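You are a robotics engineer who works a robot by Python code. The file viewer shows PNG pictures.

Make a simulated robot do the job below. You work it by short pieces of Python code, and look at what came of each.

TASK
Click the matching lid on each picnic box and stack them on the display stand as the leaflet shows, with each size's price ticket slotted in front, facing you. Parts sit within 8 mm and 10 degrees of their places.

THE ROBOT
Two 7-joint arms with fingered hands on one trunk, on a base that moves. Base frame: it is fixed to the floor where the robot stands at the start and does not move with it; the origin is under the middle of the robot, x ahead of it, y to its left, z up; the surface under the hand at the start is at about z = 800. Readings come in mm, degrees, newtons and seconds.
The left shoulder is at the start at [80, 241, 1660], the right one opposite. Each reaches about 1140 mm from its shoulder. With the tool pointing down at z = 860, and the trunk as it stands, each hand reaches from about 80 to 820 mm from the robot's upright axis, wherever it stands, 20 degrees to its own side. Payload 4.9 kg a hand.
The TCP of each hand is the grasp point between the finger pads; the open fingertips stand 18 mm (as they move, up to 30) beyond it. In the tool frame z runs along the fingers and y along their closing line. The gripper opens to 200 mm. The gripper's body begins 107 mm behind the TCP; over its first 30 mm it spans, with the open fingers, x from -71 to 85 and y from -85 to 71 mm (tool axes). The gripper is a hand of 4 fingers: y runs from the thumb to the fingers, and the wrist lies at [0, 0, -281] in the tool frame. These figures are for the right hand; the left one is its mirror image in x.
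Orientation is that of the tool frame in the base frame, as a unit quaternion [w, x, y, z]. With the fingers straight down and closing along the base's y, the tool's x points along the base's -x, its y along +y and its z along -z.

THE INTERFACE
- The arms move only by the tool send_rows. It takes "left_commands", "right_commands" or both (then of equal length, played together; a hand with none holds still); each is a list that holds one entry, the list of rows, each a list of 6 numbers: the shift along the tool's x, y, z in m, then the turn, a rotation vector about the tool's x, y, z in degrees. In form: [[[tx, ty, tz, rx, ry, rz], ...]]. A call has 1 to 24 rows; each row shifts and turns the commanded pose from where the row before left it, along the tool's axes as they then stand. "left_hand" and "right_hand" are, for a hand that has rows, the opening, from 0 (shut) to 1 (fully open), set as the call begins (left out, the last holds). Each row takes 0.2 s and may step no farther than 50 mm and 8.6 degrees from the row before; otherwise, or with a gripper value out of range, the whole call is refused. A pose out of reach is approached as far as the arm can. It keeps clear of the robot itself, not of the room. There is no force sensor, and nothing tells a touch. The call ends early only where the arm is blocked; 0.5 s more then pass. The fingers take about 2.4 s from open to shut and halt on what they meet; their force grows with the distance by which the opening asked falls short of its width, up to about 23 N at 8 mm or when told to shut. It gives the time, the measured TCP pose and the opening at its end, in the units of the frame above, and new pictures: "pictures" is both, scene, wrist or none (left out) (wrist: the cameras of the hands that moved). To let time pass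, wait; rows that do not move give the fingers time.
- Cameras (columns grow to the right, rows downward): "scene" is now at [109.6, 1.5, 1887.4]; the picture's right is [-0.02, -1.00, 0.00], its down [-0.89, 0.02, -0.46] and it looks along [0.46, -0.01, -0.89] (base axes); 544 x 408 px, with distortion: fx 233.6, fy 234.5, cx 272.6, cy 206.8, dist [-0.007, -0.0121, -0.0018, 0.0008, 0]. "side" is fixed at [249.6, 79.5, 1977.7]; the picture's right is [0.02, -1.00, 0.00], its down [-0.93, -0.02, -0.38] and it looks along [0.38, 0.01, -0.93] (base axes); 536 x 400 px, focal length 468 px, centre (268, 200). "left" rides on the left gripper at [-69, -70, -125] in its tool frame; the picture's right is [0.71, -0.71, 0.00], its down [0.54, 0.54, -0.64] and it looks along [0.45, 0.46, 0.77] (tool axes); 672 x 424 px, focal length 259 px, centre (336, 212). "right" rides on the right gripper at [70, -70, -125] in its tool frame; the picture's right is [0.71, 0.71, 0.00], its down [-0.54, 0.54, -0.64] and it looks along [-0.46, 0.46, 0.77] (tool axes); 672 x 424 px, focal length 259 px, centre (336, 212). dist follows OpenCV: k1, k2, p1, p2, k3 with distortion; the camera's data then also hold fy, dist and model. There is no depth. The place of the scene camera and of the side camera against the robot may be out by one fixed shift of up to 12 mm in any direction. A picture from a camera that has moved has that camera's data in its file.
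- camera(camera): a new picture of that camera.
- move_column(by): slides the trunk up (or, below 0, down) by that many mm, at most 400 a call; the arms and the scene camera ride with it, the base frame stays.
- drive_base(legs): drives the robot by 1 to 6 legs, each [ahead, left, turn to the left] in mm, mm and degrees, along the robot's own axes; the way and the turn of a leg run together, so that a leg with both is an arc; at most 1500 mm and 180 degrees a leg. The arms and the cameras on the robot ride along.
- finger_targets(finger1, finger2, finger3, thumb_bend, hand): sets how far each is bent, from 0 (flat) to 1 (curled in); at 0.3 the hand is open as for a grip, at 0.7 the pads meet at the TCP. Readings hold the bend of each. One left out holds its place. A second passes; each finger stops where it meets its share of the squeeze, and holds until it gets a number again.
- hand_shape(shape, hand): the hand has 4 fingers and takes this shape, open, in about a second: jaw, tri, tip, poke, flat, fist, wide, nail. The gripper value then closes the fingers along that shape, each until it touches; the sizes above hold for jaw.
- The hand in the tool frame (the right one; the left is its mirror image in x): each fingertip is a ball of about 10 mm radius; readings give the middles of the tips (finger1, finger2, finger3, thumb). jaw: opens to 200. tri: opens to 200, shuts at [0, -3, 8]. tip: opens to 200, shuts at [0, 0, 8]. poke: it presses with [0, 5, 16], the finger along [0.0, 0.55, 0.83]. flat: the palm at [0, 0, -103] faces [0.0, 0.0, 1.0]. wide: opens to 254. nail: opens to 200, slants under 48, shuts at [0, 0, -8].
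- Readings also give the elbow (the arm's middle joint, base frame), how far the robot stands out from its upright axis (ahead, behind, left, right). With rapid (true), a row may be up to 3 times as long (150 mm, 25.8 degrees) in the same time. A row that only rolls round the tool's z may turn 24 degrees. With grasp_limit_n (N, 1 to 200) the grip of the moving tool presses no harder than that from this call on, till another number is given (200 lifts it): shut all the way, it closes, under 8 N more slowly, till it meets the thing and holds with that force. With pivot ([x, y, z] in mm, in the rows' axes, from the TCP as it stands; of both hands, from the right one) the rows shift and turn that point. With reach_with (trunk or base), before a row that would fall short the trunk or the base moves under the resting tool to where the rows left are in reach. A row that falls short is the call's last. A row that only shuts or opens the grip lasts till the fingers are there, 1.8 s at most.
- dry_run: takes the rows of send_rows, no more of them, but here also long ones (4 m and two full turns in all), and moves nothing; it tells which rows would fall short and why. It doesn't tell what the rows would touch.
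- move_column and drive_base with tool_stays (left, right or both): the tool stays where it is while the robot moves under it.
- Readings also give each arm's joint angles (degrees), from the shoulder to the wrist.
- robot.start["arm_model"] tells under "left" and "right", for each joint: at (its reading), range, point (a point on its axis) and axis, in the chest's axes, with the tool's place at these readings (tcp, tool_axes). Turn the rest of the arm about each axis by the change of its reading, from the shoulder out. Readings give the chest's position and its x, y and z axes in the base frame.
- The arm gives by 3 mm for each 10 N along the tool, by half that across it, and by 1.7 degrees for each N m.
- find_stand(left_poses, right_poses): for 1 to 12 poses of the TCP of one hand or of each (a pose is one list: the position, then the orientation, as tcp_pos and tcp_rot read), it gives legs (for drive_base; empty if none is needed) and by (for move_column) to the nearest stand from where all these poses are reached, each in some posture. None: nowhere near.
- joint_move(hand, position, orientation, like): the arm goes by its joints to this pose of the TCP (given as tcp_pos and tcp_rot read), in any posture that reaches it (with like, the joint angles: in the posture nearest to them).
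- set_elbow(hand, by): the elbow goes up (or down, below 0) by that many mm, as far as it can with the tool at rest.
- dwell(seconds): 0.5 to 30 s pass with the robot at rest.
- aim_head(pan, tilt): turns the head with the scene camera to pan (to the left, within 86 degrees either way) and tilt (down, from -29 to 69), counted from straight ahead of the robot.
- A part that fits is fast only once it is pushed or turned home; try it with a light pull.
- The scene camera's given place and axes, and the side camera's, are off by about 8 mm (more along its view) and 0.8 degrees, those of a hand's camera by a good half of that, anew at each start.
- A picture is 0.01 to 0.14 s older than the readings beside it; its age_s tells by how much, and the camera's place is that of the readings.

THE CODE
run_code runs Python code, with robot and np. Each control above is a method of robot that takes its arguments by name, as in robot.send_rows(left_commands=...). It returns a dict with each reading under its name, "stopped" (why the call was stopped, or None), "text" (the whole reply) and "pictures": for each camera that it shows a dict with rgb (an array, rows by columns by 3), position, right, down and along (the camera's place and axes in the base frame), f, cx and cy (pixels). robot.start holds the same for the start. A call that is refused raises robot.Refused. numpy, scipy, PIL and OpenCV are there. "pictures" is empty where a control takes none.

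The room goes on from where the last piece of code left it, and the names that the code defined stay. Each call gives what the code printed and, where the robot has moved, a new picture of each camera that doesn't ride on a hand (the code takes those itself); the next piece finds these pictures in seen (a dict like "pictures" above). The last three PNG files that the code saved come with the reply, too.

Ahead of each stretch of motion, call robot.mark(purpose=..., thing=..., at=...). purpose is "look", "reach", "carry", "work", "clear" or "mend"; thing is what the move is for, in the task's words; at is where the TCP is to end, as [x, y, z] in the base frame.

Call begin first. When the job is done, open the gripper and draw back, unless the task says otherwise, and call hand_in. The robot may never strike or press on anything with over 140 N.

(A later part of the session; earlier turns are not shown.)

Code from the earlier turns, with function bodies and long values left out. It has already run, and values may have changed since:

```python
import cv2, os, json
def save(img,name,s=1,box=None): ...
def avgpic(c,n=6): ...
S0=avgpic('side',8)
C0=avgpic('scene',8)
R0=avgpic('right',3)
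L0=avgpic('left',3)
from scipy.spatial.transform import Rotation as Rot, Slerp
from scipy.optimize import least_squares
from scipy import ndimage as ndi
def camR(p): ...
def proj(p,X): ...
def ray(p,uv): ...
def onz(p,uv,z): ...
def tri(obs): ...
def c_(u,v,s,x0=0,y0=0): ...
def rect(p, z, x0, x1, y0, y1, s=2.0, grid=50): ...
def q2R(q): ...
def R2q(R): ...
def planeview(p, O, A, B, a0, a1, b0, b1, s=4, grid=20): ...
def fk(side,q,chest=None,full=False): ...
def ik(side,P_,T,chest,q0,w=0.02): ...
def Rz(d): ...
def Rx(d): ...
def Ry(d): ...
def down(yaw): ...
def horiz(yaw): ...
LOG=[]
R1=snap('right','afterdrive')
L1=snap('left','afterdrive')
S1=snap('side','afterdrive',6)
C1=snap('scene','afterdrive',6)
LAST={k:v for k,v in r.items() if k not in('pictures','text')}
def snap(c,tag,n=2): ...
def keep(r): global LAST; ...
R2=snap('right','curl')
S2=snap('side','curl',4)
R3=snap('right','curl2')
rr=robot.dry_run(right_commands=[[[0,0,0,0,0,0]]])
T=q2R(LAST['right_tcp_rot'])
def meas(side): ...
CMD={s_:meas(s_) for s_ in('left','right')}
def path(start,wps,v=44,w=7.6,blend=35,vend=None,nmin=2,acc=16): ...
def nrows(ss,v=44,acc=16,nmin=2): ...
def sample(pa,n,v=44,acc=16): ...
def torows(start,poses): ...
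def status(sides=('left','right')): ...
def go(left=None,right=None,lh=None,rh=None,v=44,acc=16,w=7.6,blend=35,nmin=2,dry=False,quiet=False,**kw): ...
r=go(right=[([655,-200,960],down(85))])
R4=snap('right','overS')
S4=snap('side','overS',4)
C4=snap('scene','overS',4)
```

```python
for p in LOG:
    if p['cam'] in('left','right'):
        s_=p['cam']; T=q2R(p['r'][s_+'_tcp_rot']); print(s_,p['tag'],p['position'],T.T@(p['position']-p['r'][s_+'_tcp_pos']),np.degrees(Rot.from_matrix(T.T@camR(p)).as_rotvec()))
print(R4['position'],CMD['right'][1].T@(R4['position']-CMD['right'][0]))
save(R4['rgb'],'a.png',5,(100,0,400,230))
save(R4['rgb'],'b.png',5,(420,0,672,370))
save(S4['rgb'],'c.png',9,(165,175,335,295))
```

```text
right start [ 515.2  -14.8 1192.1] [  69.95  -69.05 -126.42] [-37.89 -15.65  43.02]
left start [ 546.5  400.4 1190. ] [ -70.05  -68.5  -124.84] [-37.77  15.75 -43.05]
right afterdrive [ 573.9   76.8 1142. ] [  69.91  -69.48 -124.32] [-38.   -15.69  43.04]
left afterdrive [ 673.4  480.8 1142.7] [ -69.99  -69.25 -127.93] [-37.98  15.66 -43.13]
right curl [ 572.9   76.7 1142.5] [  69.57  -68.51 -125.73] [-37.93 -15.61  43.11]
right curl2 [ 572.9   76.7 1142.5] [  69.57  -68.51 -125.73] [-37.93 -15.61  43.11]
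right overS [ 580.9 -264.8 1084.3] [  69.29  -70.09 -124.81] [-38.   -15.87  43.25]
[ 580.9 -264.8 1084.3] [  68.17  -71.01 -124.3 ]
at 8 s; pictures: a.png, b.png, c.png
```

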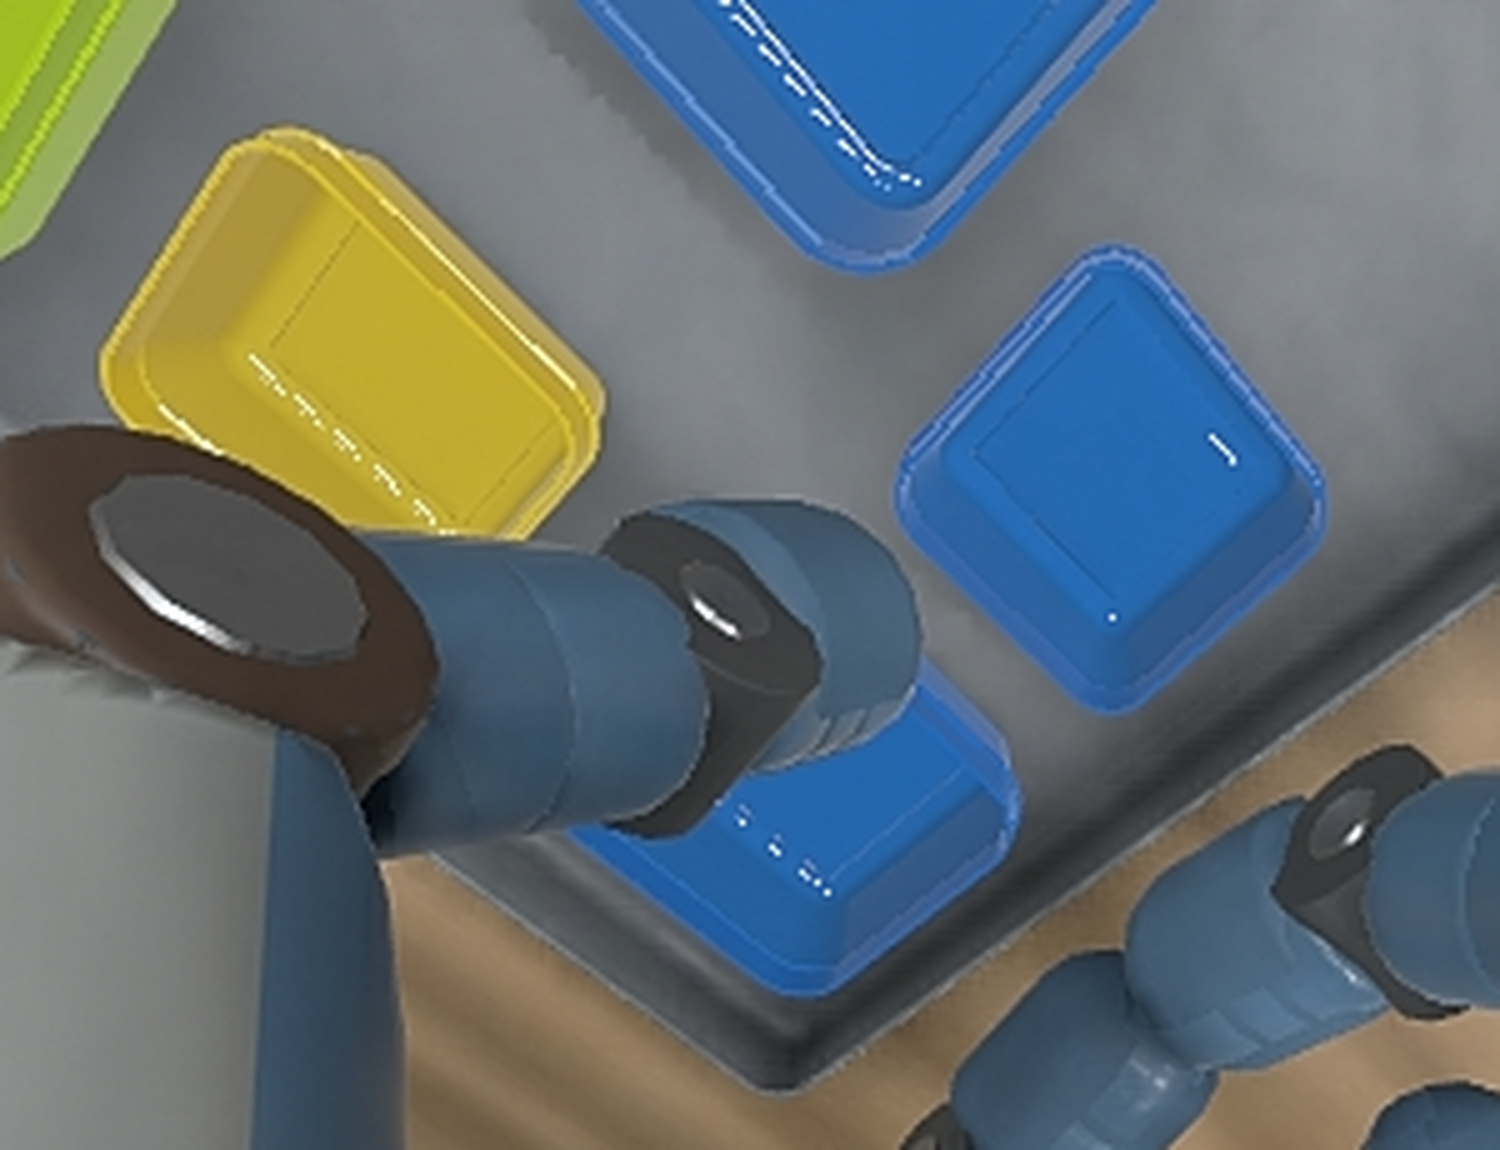

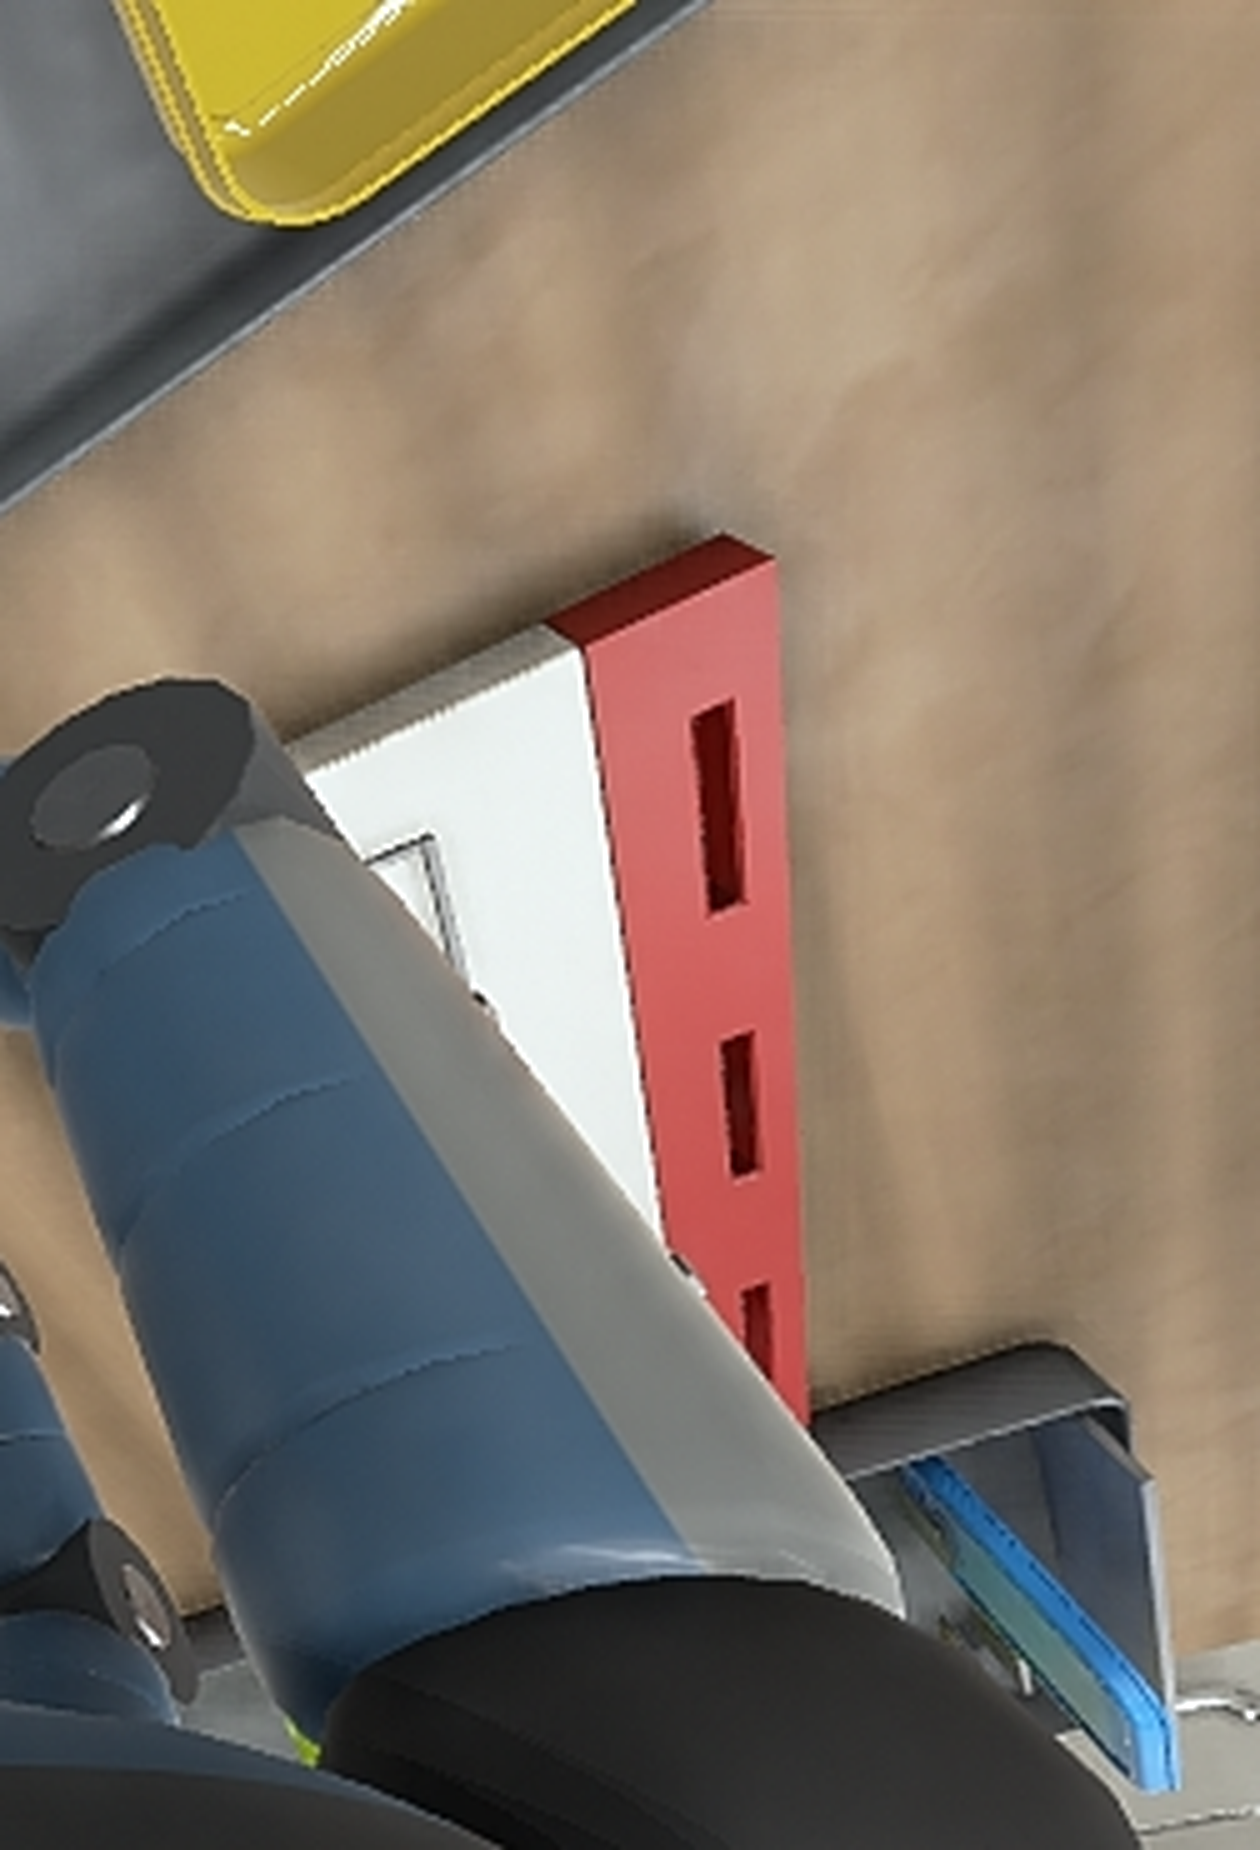

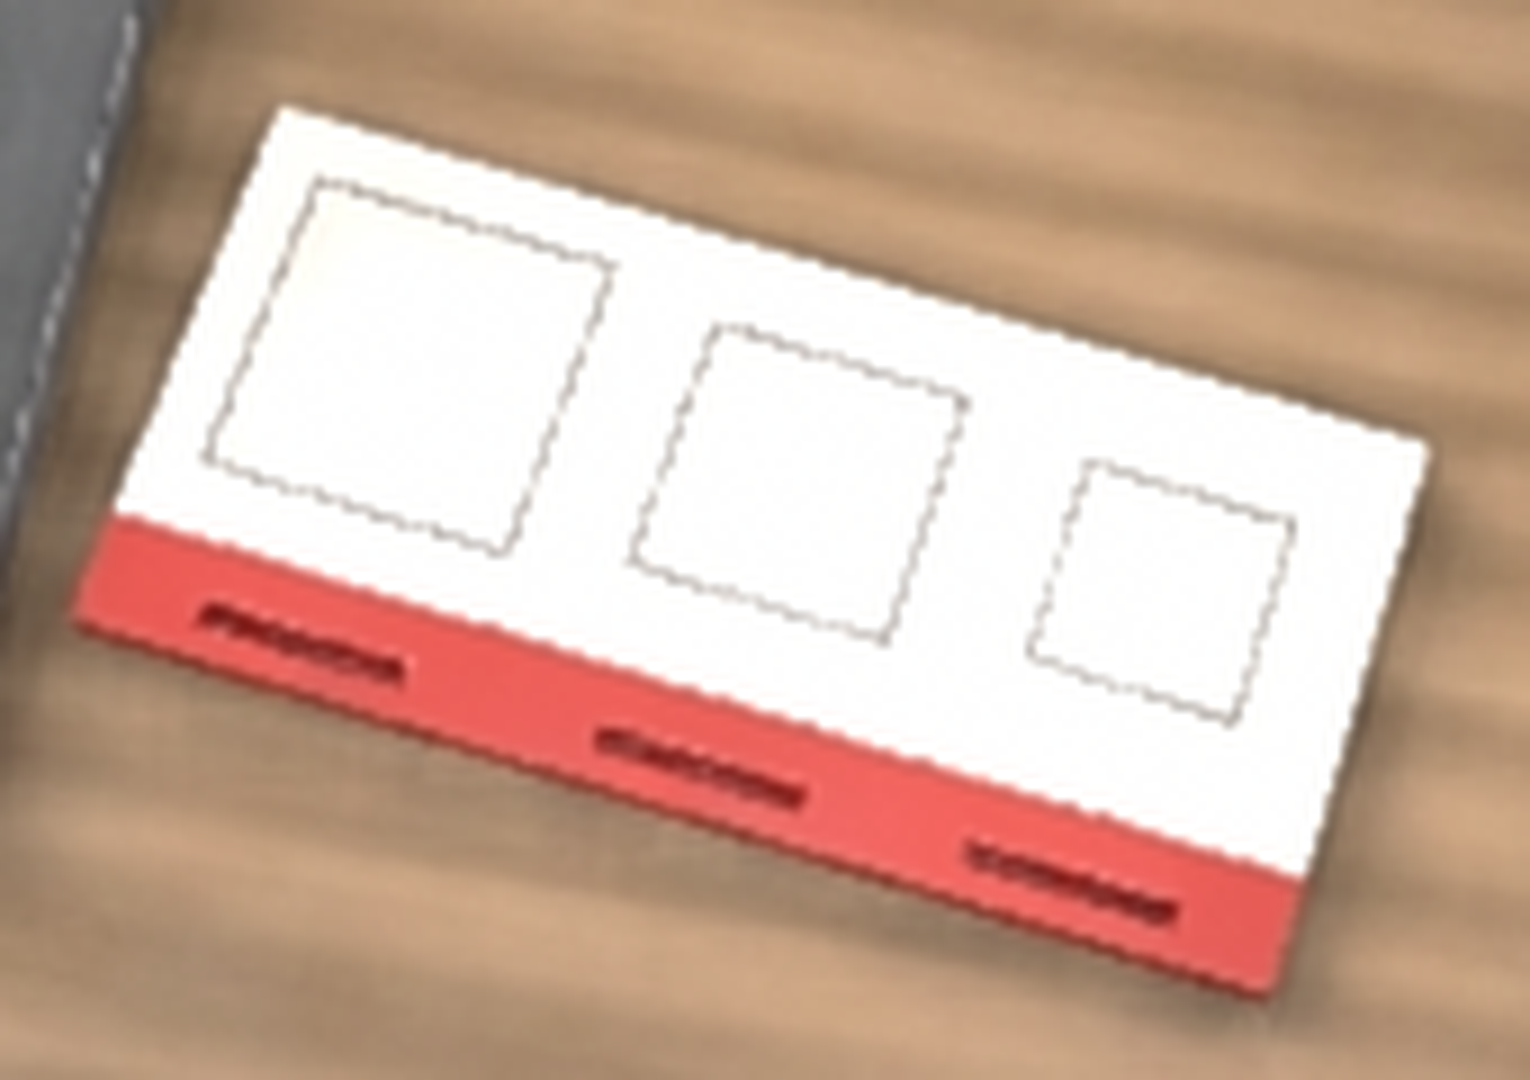

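```python
COR={c:np.zeros(6) for c in('left','right','side','scene')}
def cam(p,cor=None,dv=None):
    c=COR[p['cam']] if cor is None else cor
    R=camR(p); pos=p['position']+R@c[:3]; R=R@Rot.from_rotvec(np.radians(c[3:])).as_matrix()
    if dv is None: dv=p.get('dv')
    if dv is not None:
        pos=pos+dv[:3]; R=Rot.from_rotvec(np.radians(dv[3:])).as_matrix()@R
    q={k:p[k] for k in('f','cx','cy','fy','dist','rgb','cam') if k in p}
    q.update(position=pos,right=R[:,0],down=R[:,1],along=R[:,2]); return q
def camR(p):
    if 'R_' not in p:
        M=np.array([p['right'],p['down'],p['along']],float).T
        u,s,vt=np.linalg.svd(M); p['R_']=u@vt
    return p['R_']
SN=['x','y','z','yaw','ab','ar','af','hl','pitch','hL','hM','hS','asl','sl','sw','th','rz']
SP=np.array([643,115,812,-17,68,-68,-102,184,118,48,40,32,-88,32,3.5,12,0.5])
def sw_(sp,a,b,c=0):
    return np.c_[np.atleast_1d(a),np.atleast_1d(b),np.broadcast_to(c,np.atleast_1d(a).shape)]@Rz(sp[3]).T+sp[:3]
def spt(sp,name):
    d=dict(zip(SN,sp))
    if name[0] in'LMS' and name[1]=='q':
        h=d['h'+name[0]]; b={'L':1,'M':0,'S':-1}[name[0]]*d['pitch']
        return sw_(sp,h*(1 if name[2]=='B' else -1),b+h*(1 if name[3]=='L' else -1),1)[0]
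    if name[0] in'LMS' and name[1]=='s':
        b={'L':1,'M':0,'S':-1}[name[0]]*d['pitch']
        return sw_(sp,d['asl']+d['sw']*(1 if name[2]=='B' else -1),b+d['sl']*(1 if name[3]=='L' else -1),d['rz'])[0]
    a={'B':d['ab'],'R':d['ar'],'F':d['af']}[name[0]]
    return sw_(sp,a,d['hl']*(1 if name[1]=='L' else -1),-d['th'] if name.endswith('b') else (d['rz'] if name[0]=='F' else 0))[0]
OBS=[]
def addobs(p,s,x0,y0,d):
    for k,(u,v) in d.items(): OBS.append((p,k,np.array([u/s+x0,v/s+y0])))
addobs(R0,2,0,0,dict(BR=(451,105),SqBR=(527,127),SqFR=(609,72),SqFL=(660,173),SqBL=(582,216),MqBR=(602,268),MqFR=(697,220),MqFL=(738,311),MqBL=(654,348),LqFR=(766,339)))
addobs(R0,7,295,180,dict(BL=(388,381),RL=(835,218),FL=(968,170),LqBR=(257,75),LqBL=(420,320),LqFL=(742,200)))
addobs(R1,5,220,0,dict(BL=(743,1043),RL=(1142,822),FL=(1268,752),SqBL=(187,178),MqFR=(573,107),MqBR=(297,368),MqBL=(518,638),MqFL=(779,441),LqFR=(882,541),LqBR=(575,757),LqBL=(761,977),LqFL=(1044,815),MsBL=(945,269),MsFL=(981,242),LsBR=(1057,491),LsFR=(1089,472),LsBL=(1157,690),LsFL=(1187,672)))
addobs(R4,5,420,0,dict(FR=(777,559),FRb=(724,533),RR=(584,651),RRb=(545,622),SqFR=(429,840),SsBR=(690,716),SsFR=(735,696),SsBL=(708,917),SsFL=(748,901),MsBR=(720,1043),MsFR=(753,1031),MsBL=(733,1179),MsFL=(763,1169),LsBR=(741,1290),LsFR=(770,1282)))
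addobs(S4,9,165,175,dict(BL=(281,103),BR=(1432,444),RL=(113,512),RR=(1305,880),FL=(68,618),FR=(1271,993),LqBL=(320,179),LqBR=(613,264),LqFL=(205,459),LqFR=(506,555),MqBL=(720,324),MqBR=(967,401),MqFL=(630,559),MqFR=(886,641),SqBL=(1089,459),SqBR=(1297,522),SqFL=(1027,654),SqFR=(1235,723)))
# free points: table corners, tray corner, fingertips
addobs(S4,3,0,0,dict(tBL=(274,250),tBR=(1473,421),tFR=(1478,1084)))
addobs(R0,7,295,180,dict(tBL=(340,1085))); addobs(R1,6,300,170,dict(tBL=(480,990)))
addobs(L0,2,0,0,dict(tFL=(441,350))); addobs(L1,2,0,0,dict(tFL=(658,419))); addobs(R2,2,0,0,dict(tFL=(1290,452)))
for p in (C1,C4): pass
save(C4['rgb'],'a.png',6,(140,130,410,280))
save(S4['rgb'],'b.png',8,(20,100,205,285))
save(L0['rgb'],'c.png',5,(120,40,320,200))
```

```text
at 8 s; pictures: a.png, b.png, c.png
```

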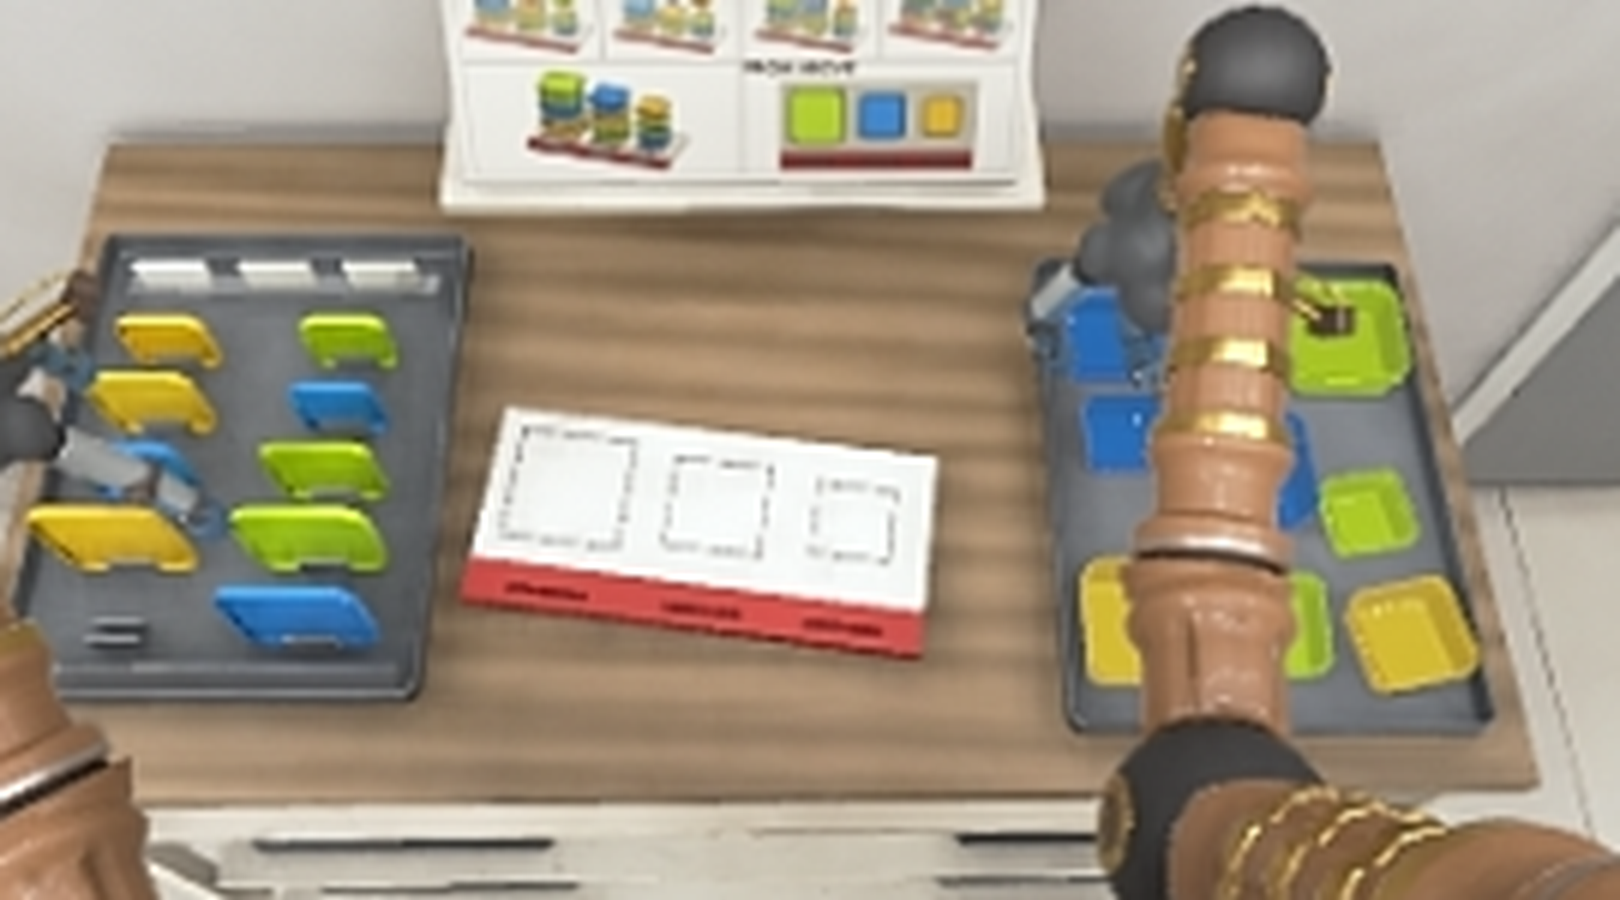

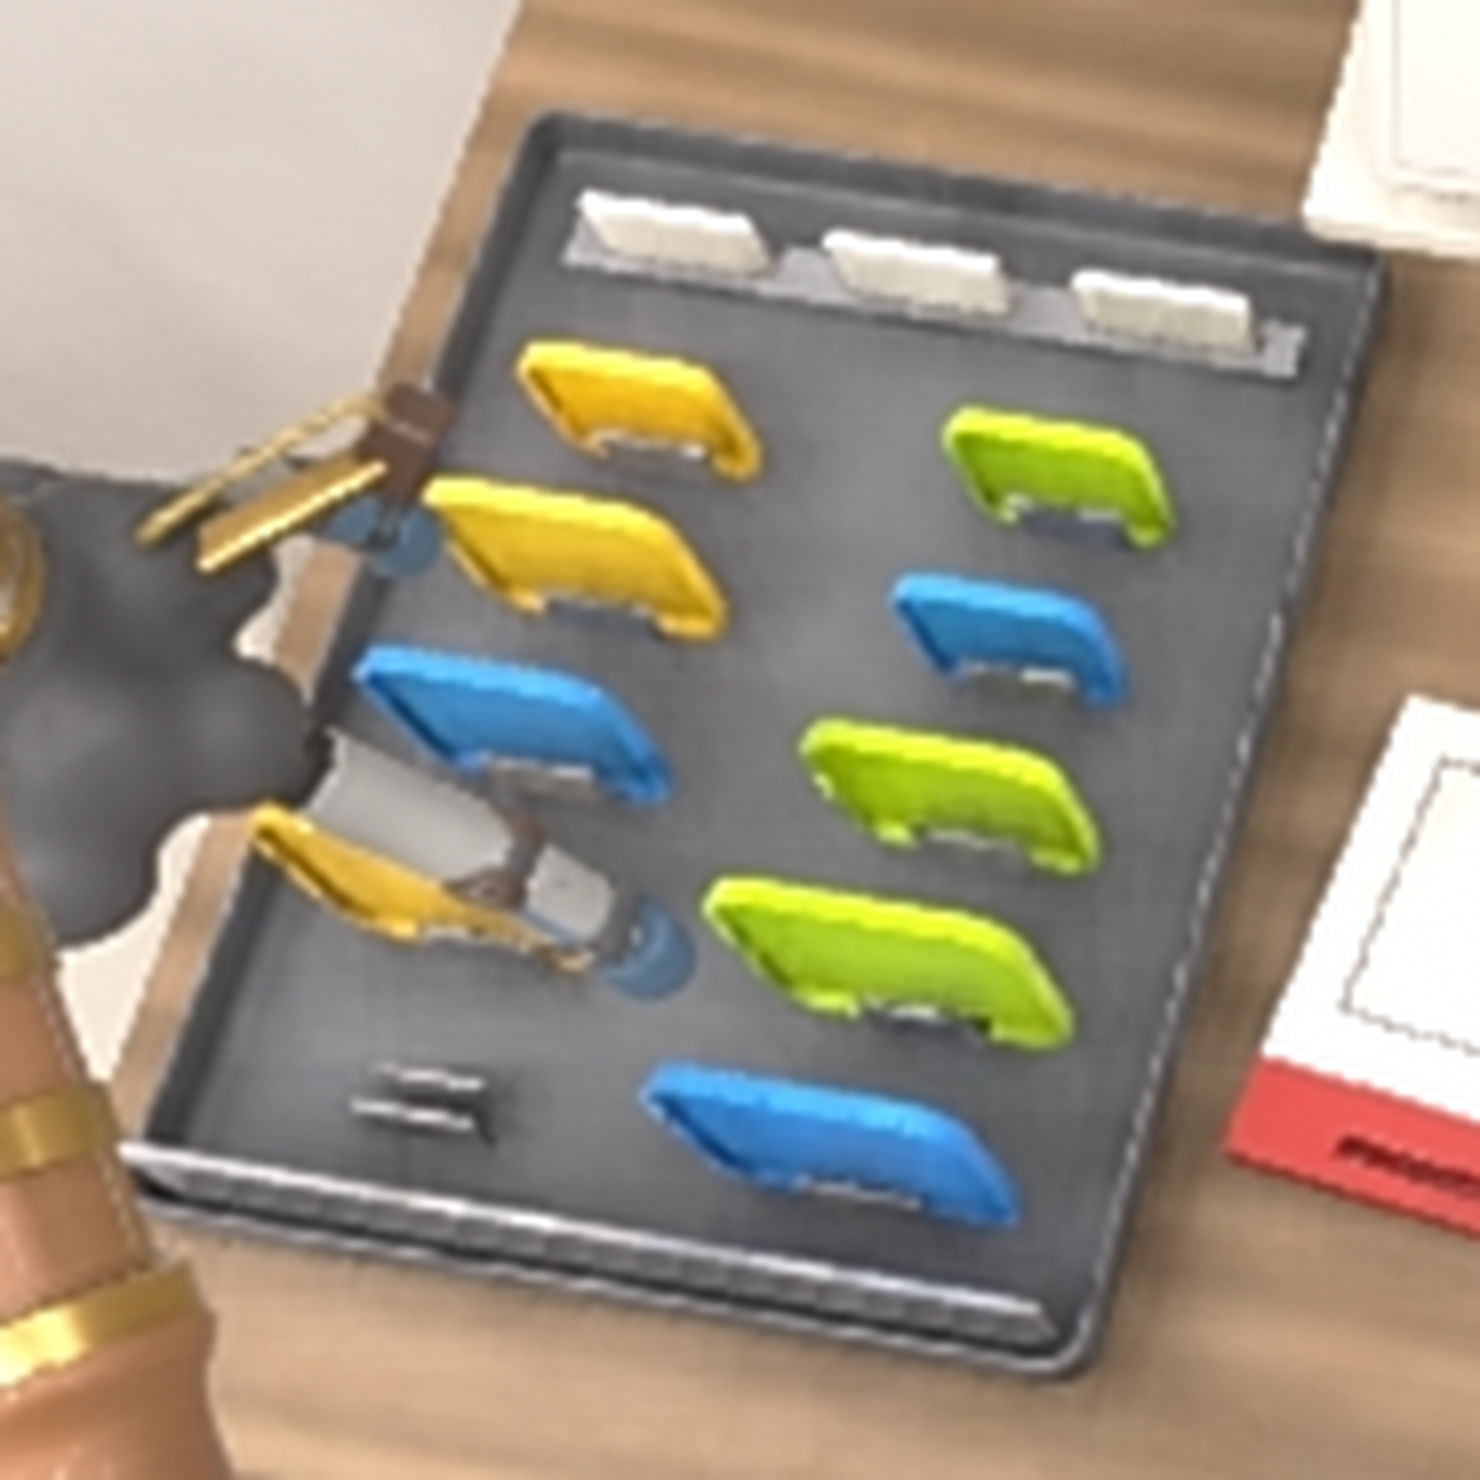

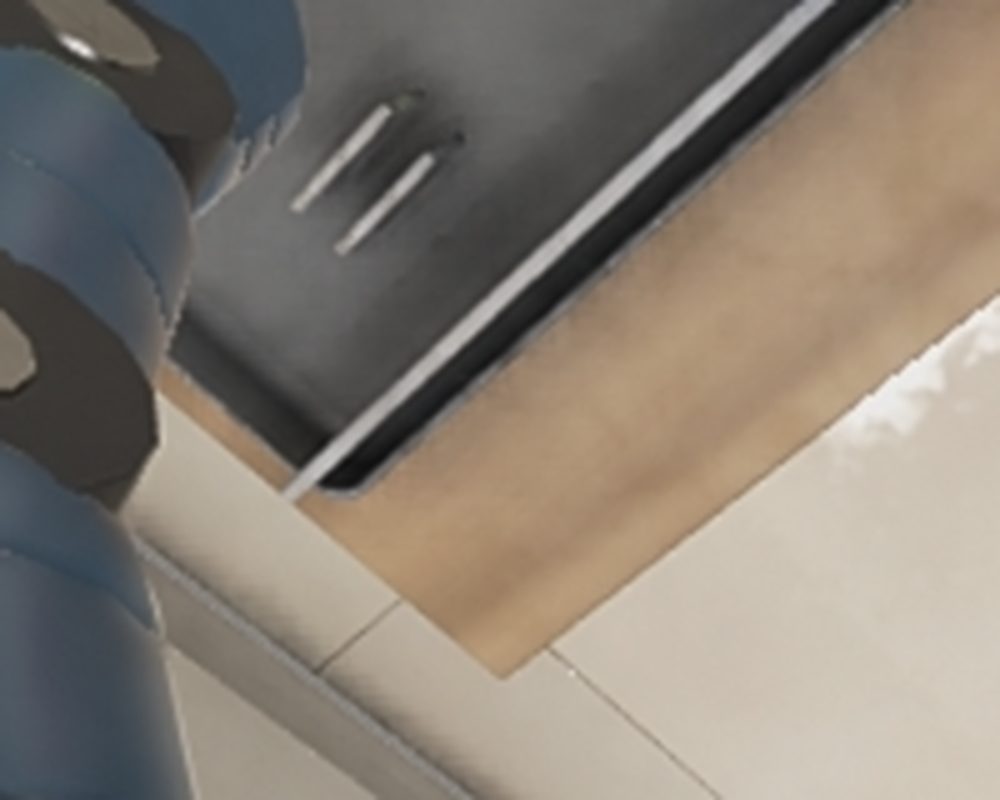

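```python
addobs(C4,6,140,130,dict(BL=(505,407),BR=(938,457),RL=(470,559),RR=(926,612),FL=(460,596),FR=(922,651),tBL=(107,143),tBR=(1380,143),tFR=(1541,786),LqBL=(524,428),LqFR=(620,549),MqBL=(677,459),MqFR=(760,557)))
addobs(C0,6,130,70,dict(BL=(520,703),RL=(456,830),FL=(441,866),tBL=(220,414),tBR=(1411,569),LqFL=(487,816),LqFR=(597,843)))
addobs(L0,5,120,40,dict(c1=(296,209),c2=(386,108),c3=(340,252),c4=(430,155),wL=(286,497)))
addobs(L1,5,170,0,dict(c1=(683,637),c2=(789,523),c3=(722,672),c4=(827,565),wL=(670,917)))
addobs(S4,8,20,100,dict(c1=(380,1066),c2=(484,1084),c3=(352,1103),c4=(462,1120),wR=(1042,1311),k1L=(578,199),k1R=(747,219),k2L=(826,236),k2R=(1000,257),k3L=(1074,276),k3R=(1248,297)))
addobs(R4,5,420,0,dict(wR=(1150,1485)))
addobs(R0,7,295,180,dict(wR=(1332,220),k3R=(216,748),k3L=(321,822),k2R=(365,850),k2L=(459,928),k1R=(495,953),k1L=(577,1025)))
addobs(R1,6,300,170,dict(k3R=(291,648),k3L=(416,720),k2R=(469,753),k2L=(577,820),k1R=(622,851),k1L=(717,905)))
# fingertip balls seen by the side camera
TIPS=[(S0,'right',0,c_(668,1372,9,205,120)),(S0,'right',1,c_(185,885,9,205,120)),(S0,'left',3,c_(1170,790,9,0,180)),(S4,'left',3,c_(648,955,8,20,100)),(S1,'right',3,c_(879,617,3)),(S1,'right',1,c_(584,571,3)),(S1,'right',0,c_(701,735,3))]
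def tipw(p,side,i): return np.array(p['r'][side+'_tcp_pos'])+q2R(p['r'][side+'_tcp_rot'])@np.array(p['r'][side+'_fingertips'][i])
FREE={}
def bundle(verbose=True):
    global SP
    views=[]
    for p,_,_ in OBS:
        if not any(p is v for v in views): views.append(p)
    mv=[v for v in views if v['cam']!='side']
    fn=sorted({k for _,k,_ in OBS if k[0] in'tcwk'})
    for k in fn:
        if k not in FREE: FREE[k]=tri([(cam(p),uv) for p,kk,uv in OBS if kk==k])[0]
    cams=['left','right','side','scene']
    x0=np.r_[SP,np.concatenate([COR[c] for c in cams]),np.concatenate([v.get('dv',np.zeros(6)) for v in mv]),np.concatenate([FREE[k] for k in fn])]
    def un(x):
        sp=x[:len(SP)];i=len(SP);co=dict(zip(cams,x[i:i+24].reshape(4,6)));i+=24
        dv=x[i:i+6*len(mv)].reshape(-1,6);i+=6*len(mv); return sp,co,dv,dict(zip(fn,x[i:].reshape(-1,3)))
    def f(x,rep=False):
        sp,co,dv,fr=un(x); cm={id(v):cam(v,co[v['cam']],np.zeros(6)) for v in views}
        for v,d in zip(mv,dv): cm[id(v)]=cam(v,co[v['cam']],d)
        res=[]
        for v in views:
            ob=[(k,uv) for p,k,uv in OBS if p is v]
            e=proj(cm[id(v)],[fr[k] if k in fr else spt(sp,k) for k,_ in ob])-np.array([uv for _,uv in ob])
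            if rep: print(v['cam'],v['tag'],'rms',np.sqrt((e**2).mean()).round(2),'mean',e.mean(0),[(k,ee) for (k,_),ee in zip(ob,e) if np.abs(ee).max()>0.9])
            res.append(e.ravel()/0.35)
        for p,s_,i,uv in TIPS:
            e=proj(cam(p,co['side']),tipw(p,s_,i))[0]-uv; res.append(e/0.8)
            if rep: print('tip',e)
        for c in cams: res.append(co[c]/(np.array([3,3,4,.35,.35,.35]) if c in('left','right') else np.array([8,8,12,.6,.6,.6])))
        res.append((dv/np.array([.6,.6,.7,.08,.08,.08])).ravel())
        res.append([(fr[k][2]-(sp[2]-sp[15]))/0.3 for k in fr if k[0]=='t'])
        res.append([(sp[16]-0.3)/0.5])
        return np.concatenate(res)
    r=least_squares(f,x0,loss='soft_l1',f_scale=2.0)
    sp,co,dv,fr=un(r.x); SP=sp.copy(); COR.update({c:co[c].copy() for c in cams}); FREE.update(fr)
    for v,d in zip(mv,dv): v['dv']=d.copy()
    if verbose:
        f(r.x,True); sd=np.sqrt(np.diag(np.linalg.inv(r.jac.T@r.jac))); s2,c2,_,_=un(sd)
        print({k:(round(a,1),round(b,1)) for k,a,b in zip(SN,sp.tolist(),s2.tolist())})
        for c in cams: print(c,co[c],'+-',c2[c])
        print(fr)
bundle()
```

```text
right start rms 1.04 mean [0.15 0.31] [('MqBR', array([1.95, 3.44])), ('MqFR', array([1.31, 3.1 ])), ('MqFL', array([2.34, 1.86])), ('MqBL', array([1.09, 2.74])), ('BL', array([-0.33, -0.99]))]
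right afterdrive rms 1.29 mean [-0.07  0.22] [('BL', array([-1.39, -1.09])), ('RL', array([-0.45, -1.71])), ('FL', array([-0.75, -1.73])), ('SqBL', array([-3.49, -2.27])), ('MqFR', array([1.16, 2.63])), ('MqBR', array([0.51, 3.35])), ('MqBL', array([0.88, 3.4 ])), ('MqFL', array([1.72, 2.75])), ('LqBR', array([-0.97, -0.48])), ('MsBL', array([0.97, 1.57])), ('MsFL', array([0.7 , 1.61])), ('LsBL', array([-0.05, -0.91])), ('LsFL', array([ 0.05, -0.93])), ('tBL', array([1.13, 0.01]))]
right overS rms 1.08 mean [-0.02  0.45] [('FR', array([-0.83, -1.01])), ('RR', array([-0.1 , -1.46])), ('RRb', array([-0.07, -1.07])), ('SsBR', array([0.14, 1.34])), ('SsFR', array([-0.42,  1.66])), ('MsBR', array([0.09, 2.96])), ('MsFR', array([0.44, 2.9 ])), ('MsBL', array([-0.17,  2.1 ])), ('MsFL', array([0.19, 2.06]))]
side overS rms 0.68 mean [-0.11 -0.01] [('RL', array([ 1.22, -0.3 ])), ('FL', array([1.31, 0.09])), ('MqBL', array([-2.45, -0.91])), ('MqBR', array([-1.6 , -0.99])), ('MqFL', array([-2.18,  0.02])), ('MqFR', array([-1.73, -0.23])), ('c1', array([-1.54, -0.16]))]
left start rms 0.29 mean [-0.08  0.01] []
left afterdrive rms 0.21 mean [ 0.08 -0.  ] []
right curl rms 0.06 mean [ 0.08 -0.03] []
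scene overS rms 0.46 mean [-0.08 -0.01] [('MqBL', array([-1.19, -0.58])), ('MqFR', array([-1.18, -0.12]))]
scene start rms 0.39 mean [-0.08  0.01] [('LqFR', array([-1.12,  0.17]))]
tip [ 0.26 -1.08]
tip [2.21 1.14]
tip [-2.17  1.56]
tip [-2.18  0.77]
tip [-0.77  0.25]
tip [ 2.02 -0.84]
tip [-0.03 -1.47]
{'x': (645.6, 1.6), 'y': (119.6, 1.3), 'z': (822.3, 3.4), 'yaw': (-16.8, 0.1), 'ab': (65.1, 0.5), 'ar': (-67.2, 0.4), 'af': (-101.6, 0.6), 'hl': (177.9, 0.8), 'pitch': (114.9, 0.5), 'hL': (46.5, 0.3), 'hM': (39.2, 0.4), 'hS': (31.2, 0.2), 'asl': (-89.1, 0.5), 'sl': (30.2, 0.3), 'sw': (4.0, 0.1), 'th': (14.5, 0.6), 'rz': (-0.4, 0.4)}
left [ 6.22 -0.23 -3.67 -0.21  0.43 -0.11] +- [2.96 2.35 2.89 0.31 0.33 0.27]
right [ 2.13  3.48  1.8  -0.47 -0.12 -0.57] +- [1.67 1.73 2.59 0.13 0.16 0.14]
side [-1.18 -7.2  -2.01 -0.22  0.47  0.14] +- [4.32 4.75 4.03 0.27 0.24 0.15]
scene [-0.93  3.56  0.28 -0.19  0.79 -1.34] +- [4.29 4.67 4.14 0.25 0.23 0.17]
{'c1': array([622.28, 597.76, 828.86]), 'c2': array([616.53, 559.57, 829.43]), 'c3': array([609.51, 599.9 , 829.27]), 'c4': array([603.76, 561.94, 830.27]), 'k1L': array([932.98, 571.15, 847.74]), 'k1R': array([925.51, 512.17, 846.55]), 'k2L': array([918.69, 483.11, 848.26]), 'k2R': array([909.97, 422.92, 847.39]), 'k3L': array([904.26, 395.34, 848.99]), 'k3R': array([893.25, 334.31, 853.43]), 'tBL': array([1101.09,  611.52,  807.77]), 'tBR': array([ 924.44, -557.04,  807.82]), 'tFL': array([512.76, 705.47, 807.74]), 'tFR': array([ 324.4 , -460.9 ,  807.82]), 'wL': array([587.42, 658.2 , 852.07]), 'wR': array([538.17, 365.53, 856.91])}
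at 8 s; pictures: none, as the robot has not moved
```

```python
SN=['x','y','z','yaw','ab','ar','af','hl','bL','hL','hM','hS','asl','sl','sw','th','rz','bM','bS']
SP=np.r_[SP,-4,-115.]
def spt(sp,name):
    d=dict(zip(SN,sp))
    if name[0] in'LMS' and name[1]=='q':
        h=d['h'+name[0]]; b=d['b'+name[0]]
        return sw_(sp,h*(1 if name[2]=='B' else -1),b+h*(1 if name[3]=='L' else -1),1)[0]
    if name[0] in'LMS' and name[1]=='s':
        b=d['b'+name[0]]
        return sw_(sp,d['asl']+d['sw']*(1 if name[2]=='B' else -1),b+d['sl']*(1 if name[3]=='L' else -1),d['rz'])[0]
    a={'B':d['ab'],'R':d['ar'],'F':d['af']}[name[0]]
    return sw_(sp,a,d['hl']*(1 if name[1]=='L' else -1),-d['th'] if name.endswith('b') else (d['rz'] if name[0]=='F' else 0))[0]
bundle()
```

```text
right start rms 0.37 mean [-0.    0.03] [('MqFL', array([ 0.84, -1.05])), ('k1R', array([-0.05,  0.95]))]
right afterdrive rms 0.26 mean [ 0.02 -0.01] [('tBL', array([ 0.98, -0.3 ]))]
right overS rms 0.29 mean [-0.01  0.  ] []
side overS rms 0.31 mean [-0.02 -0.  ] [('c1', array([-1.49, -0.09]))]
left start rms 0.22 mean [-0.03  0.02] []
left afterdrive rms 0.17 mean [0.03 0.  ] []
right curl rms 0.02 mean [-0.   -0.03] []
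scene overS rms 0.25 mean [ 0.   -0.01] []
scene start rms 0.3 mean [-0.03  0.01] []
tip [-0.04 -1.64]
tip [2.2  1.03]
tip [-1.45  1.28]
tip [-0.95  1.1 ]
tip [-0.89  0.14]
tip [ 2.43 -0.55]
tip [ 0.11 -1.65]
{'x': (649.3, 1.5), 'y': (124.1, 1.2), 'z': (815.7, 2.9), 'yaw': (-16.9, 0.1), 'ab': (66.2, 0.4), 'ar': (-68.2, 0.3), 'af': (-103.3, 0.4), 'hl': (180.4, 0.5), 'bL': (113.3, 0.4), 'hL': (47.4, 0.2), 'hM': (39.2, 0.2), 'hS': (31.4, 0.1), 'asl': (-90.5, 0.3), 'sl': (31.5, 0.2), 'sw': (4.1, 0.1), 'th': (15.6, 0.6), 'rz': (-0.5, 0.3), 'bM': (-8.2, 0.3), 'bS': (-118.4, 0.4)}
left [ 1.93  1.05 -1.46 -0.27  0.24 -0.14] +- [2.3  2.33 2.65 0.31 0.28 0.26]
right [-1.52  2.01  5.14 -0.46  0.15 -0.39] +- [1.49 1.59 2.63 0.11 0.14 0.13]
side [ 7.44 -2.98 -6.85  0.01  0.    0.31] +- [4.1  4.36 3.47 0.24 0.22 0.14]
scene [ 3.02  4.69 -4.76 -0.17  0.47 -1.16] +- [4.1  4.62 3.7  0.24 0.22 0.16]
{'c1': array([625.06, 605.12, 824.63]), 'c2': array([619.17, 566.47, 825.22]), 'c3': array([612.16, 607.29, 825.08]), 'c4': array([606.28, 568.86, 826.11]), 'k1L': array([940.06, 578.89, 843.42]), 'k1R': array([932.51, 519.03, 841.95]), 'k2L': array([925.74, 489.65, 843.23]), 'k2R': array([916.88, 428.54, 842.19]), 'k3L': array([911.23, 400.56, 843.42]), 'k3R': array([900.03, 338.5 , 847.59]), 'tBL': array([1113.43,  622.8 ,  800.13]), 'tBR': array([ 927.98, -559.26,  800.12]), 'tFL': array([513.61, 716.7 , 800.1 ]), 'tFR': array([ 323.79, -462.04,  800.12]), 'wL': array([589.87, 666.33, 848.07]), 'wR': array([540.18, 370.61, 850.47])}
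at 8 s; pictures: none, as the robot has not moved
```

```python
from scipy.spatial import ConvexHull
def ring(h,rc,n=5):
    pts=[]
    for k,(sx,sy) in enumerate(((1,1),(-1,1),(-1,-1),(1,-1))):
        t=np.radians(np.linspace(90*k,90*k+90,n+1)); pts.append(np.c_[sx*(h-rc)+rc*np.cos(t),sy*(h-rc)+rc*np.sin(t)])
    return np.vstack(pts)
def rings(L): return np.vstack([np.c_[ring(h,rc),np.full(24,z)] for h,rc,z in L])
def feat(p,col):
    I=p['rgb'].astype(np.float32); r_,g,b=I[...,0],I[...,1],I[...,2]
    if col=='b': return b-r_
    if col=='g': return g-b
    if col=='y': return (r_+g)/2-b
def hull2(uv):
    h=ConvexHull(uv); return uv[h.vertices],h.equations
def sdist(eq,pts): return (pts@eq[:,:2].T+eq[:,2]).max(1)
def hsv(p):
    if 'hsv' not in p: p['hsv']=cv2.cvtColor(p['rgb'].astype(np.float32)/255,cv2.COLOR_RGB2HSV)
    return p['hsv']
def iscol(rgb,col):
    H=cv2.cvtColor(np.clip(rgb,0,255).astype(np.float32).reshape(1,-1,3)/255,cv2.COLOR_RGB2HSV)[0]; h,s,v=H.T
    if col=='b': return (h>190)&(h<235)&(s>0.55)&(v>0.3)
    if col=='g': return (h>64)&(h<110)&(s>0.45)
    if col=='y': return (h>38)&(h<62)&(s>0.55)
def isfinger(rgb):
    H=cv2.cvtColor(np.clip(rgb,0,255).astype(np.float32).reshape(1,-1,3)/255,cv2.COLOR_RGB2HSV)[0]; h,s,v=H.T
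    return (h>190)&(h<225)&(s>0.25)&(s<0.6)
def bil(I,uv):
    return cv2.remap(I,(uv[...,0]-0.5).astype(np.float32),(uv[...,1]-0.5).astype(np.float32),cv2.INTER_LINEAR,borderMode=cv2.BORDER_REPLICATE)
def edges(p,X,col,rad=3,step=2.0,thr=12,ex=None):
    """silhouette points of a coloured convex thing near the outline of the points X"""
    poly,eq=hull2(proj(cam(p),X)); U=[];N=[]
    cl=np.r_[poly,poly[:1]]; L=np.linalg.norm(np.diff(cl,axis=0),axis=1); s=np.r_[0,np.cumsum(L)]
    t=np.arange(0,s[-1],step); U=np.c_[np.interp(t,s,cl[:,0]),np.interp(t,s,cl[:,1])]
    i=np.clip(np.searchsorted(s,t,side='right')-1,0,len(L)-1); Tn=np.diff(cl,axis=0)[i]/L[i][:,None]; N=np.c_[Tn[:,1],-Tn[:,0]]
    if ((U-poly.mean(0))*N).sum()<0: N=-N
    Hh,Ww=p['rgb'].shape[:2]; ok=(U[:,0]>4)&(U[:,0]<Ww-4)&(U[:,1]>3)&(U[:,1]<Hh-4); U,N=U[ok],N[ok]
    if len(U)==0: return np.zeros((0,2))
    o=np.arange(-rad-1,rad+1.01,0.2); F=bil(feat(p,col),U[:,None]+o[None,:,None]*N[:,None])
    G=-ndi.gaussian_filter1d(F,3,axis=1,order=1)*5; G[:,:5]=0;G[:,-5:]=0
    j=G.argmax(1); g=G[np.arange(len(j)),j]; E=U+o[j][:,None]*N
    I=p['rgb'].astype(np.float32); ins=bil(I,(E-1.8*N)[None])[0]; out=bil(I,(E+2.2*N)[None])[0]
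    ok=(g>thr)&(j>5)&(j<len(o)-6)&(iscol(ins,col)|iscol(bil(I,(E-3*N)[None])[0],col))&~iscol(out,col)
    if p['cam'] in('left','right'): ok&=~isfinger(out)
    if ex is not None: ok&=~ex(E)
    return E[ok]
BOX={'bM':[741,-228,-7],'yS':[725,-323,-11],'gL':[710,-420,-11],'bS':[650,-211,-5],'bL':[600,-303,-7],'gS':[549,-383,0],'yL':[489,-187,-11],'gM':[470,-280,-12],'yM':[446,-382,4]}
BOX={k:np.array(v,float)+[2,-6,0] for k,v in BOX.items()}
DIM={'S':[32,28,10,34.],'M':[40,36,12,37.],'L':[49,44,15,40.]}   # rim half, foot half, corner, height
Z0=803.
def boxpts(d,pos,R):
    return rings([(d[0],d[2],d[3]),(d[0],d[2],d[3]-3),(d[1],max(d[2]-d[0]+d[1],3),1.5)])@R.T+pos
def overlay(p,items,name,s,box):
    im=cv2.resize(p['rgb'][box[1]:box[3],box[0]:box[2]],None,fx=s,fy=s,interpolation=cv2.INTER_CUBIC)
    for kind,X in items:
        if kind=='pts':
            for u in X: cv2.circle(im,tuple(np.round((u-box[:2])*s).astype(int).tolist()),2,(255,0,0),-1)
        else:
            uv=proj(cam(p),X)
            if kind=='hull': uv=hull2(uv)[0]
            cv2.polylines(im,[np.round((uv-box[:2])*s*16-8).astype(np.int32)],True,(255,0,255),1,cv2.LINE_AA,4)
    save(im,name)
def fitboxes(views,keys,rad=(5,3,2,2),sizes=True):
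    for rd in rad:
        E={(i,k):edges(p,boxpts(DIM[k[1]],np.r_[BOX[k][:2],Z0],Rz(BOX[k][2])),k[0],rd*(1.6 if p['cam']=='right' else 0.7)) for i,p in enumerate(views) for k in keys if ((np.r_[BOX[k][:2],Z0]-p['position'])@p['along'])>60}
        cm=[cam(p) for p in views]; D0=np.array([DIM[z] for z in'SML'])
        def f(x):
            B=x[:3*len(keys)].reshape(-1,3); D=x[3*len(keys):-2].reshape(3,4); res=[]
            for (i,k),e in E.items():
                if len(e)<5: continue
                b=B[keys.index(k)]; eq=hull2(proj(cm[i],boxpts(D['SML'.index(k[1])],np.r_[b[:2],Z0],Rz(b[2]))))[1]
                res.append((sdist(eq,e)-(x[-1] if views[i]['cam']!='right' else x[-2]))/(0.4 if views[i]['cam']=='right' else 0.8))
            res.append(((D-D0)/(3 if sizes else 0.01)).ravel()); res.append(x[-2:]/0.05); res.append((B-np.array([BOX[k] for k in keys])).ravel()/10)
            return np.concatenate(res)
        r=least_squares(f,np.r_[np.concatenate([BOX[k] for k in keys]),D0.ravel(),0,0],loss='cauchy',max_nfev=15)
        for k,b in zip(keys,r.x[:3*len(keys)].reshape(-1,3)): BOX[k]=b.copy()
        for z,d in zip('SML',r.x[3*len(keys):-2].reshape(3,4)): DIM[z]=d.copy()
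    print(BOX,DIM,r.x[-2:],np.median(np.abs(r.fun)))
    return E
views=[R4,S1,C1]
E=fitboxes(views,list(BOX))
for i,(p,n,s,b) in enumerate(((R4,'a.png',3,(0,0,600,230)),(S1,'b.png',7,(345,155,495,350)))):
    overlay(p,[('hull',boxpts(DIM[k[1]],np.r_[BOX[k][:2],Z0],Rz(BOX[k][2]))) for k in BOX if (i,k) in E]+[('pts',e) for (j,k),e in E.items() if j==i],n,s,b)
```

```text
{'bM': array([ 746.76, -238.74,   -9.6 ]), 'yS': array([ 728.59, -335.91,  -10.43]), 'gL': array([ 711.65, -432.31,  -11.73]), 'bS': array([ 653.19, -222.16,   -6.98]), 'bL': array([ 599.6 , -312.7 ,   -8.86]), 'gS': array([ 550.18, -396.03,   -0.56]), 'yL': array([ 488.51, -192.94,  -10.73]), 'gM': array([ 471.56, -289.46,  -12.24]), 'yM': array([ 445.97, -392.84,    2.48])} {'S': array([32.58, 26.66, 11.43, 27.17]), 'M': array([40.5 , 34.58, 14.1 , 32.78]), 'L': array([47.9 , 42.22, 17.6 , 38.08])} [ 0.03 -0.15] 0.22297756081080608
at 8 s; pictures: a.png, b.png
```

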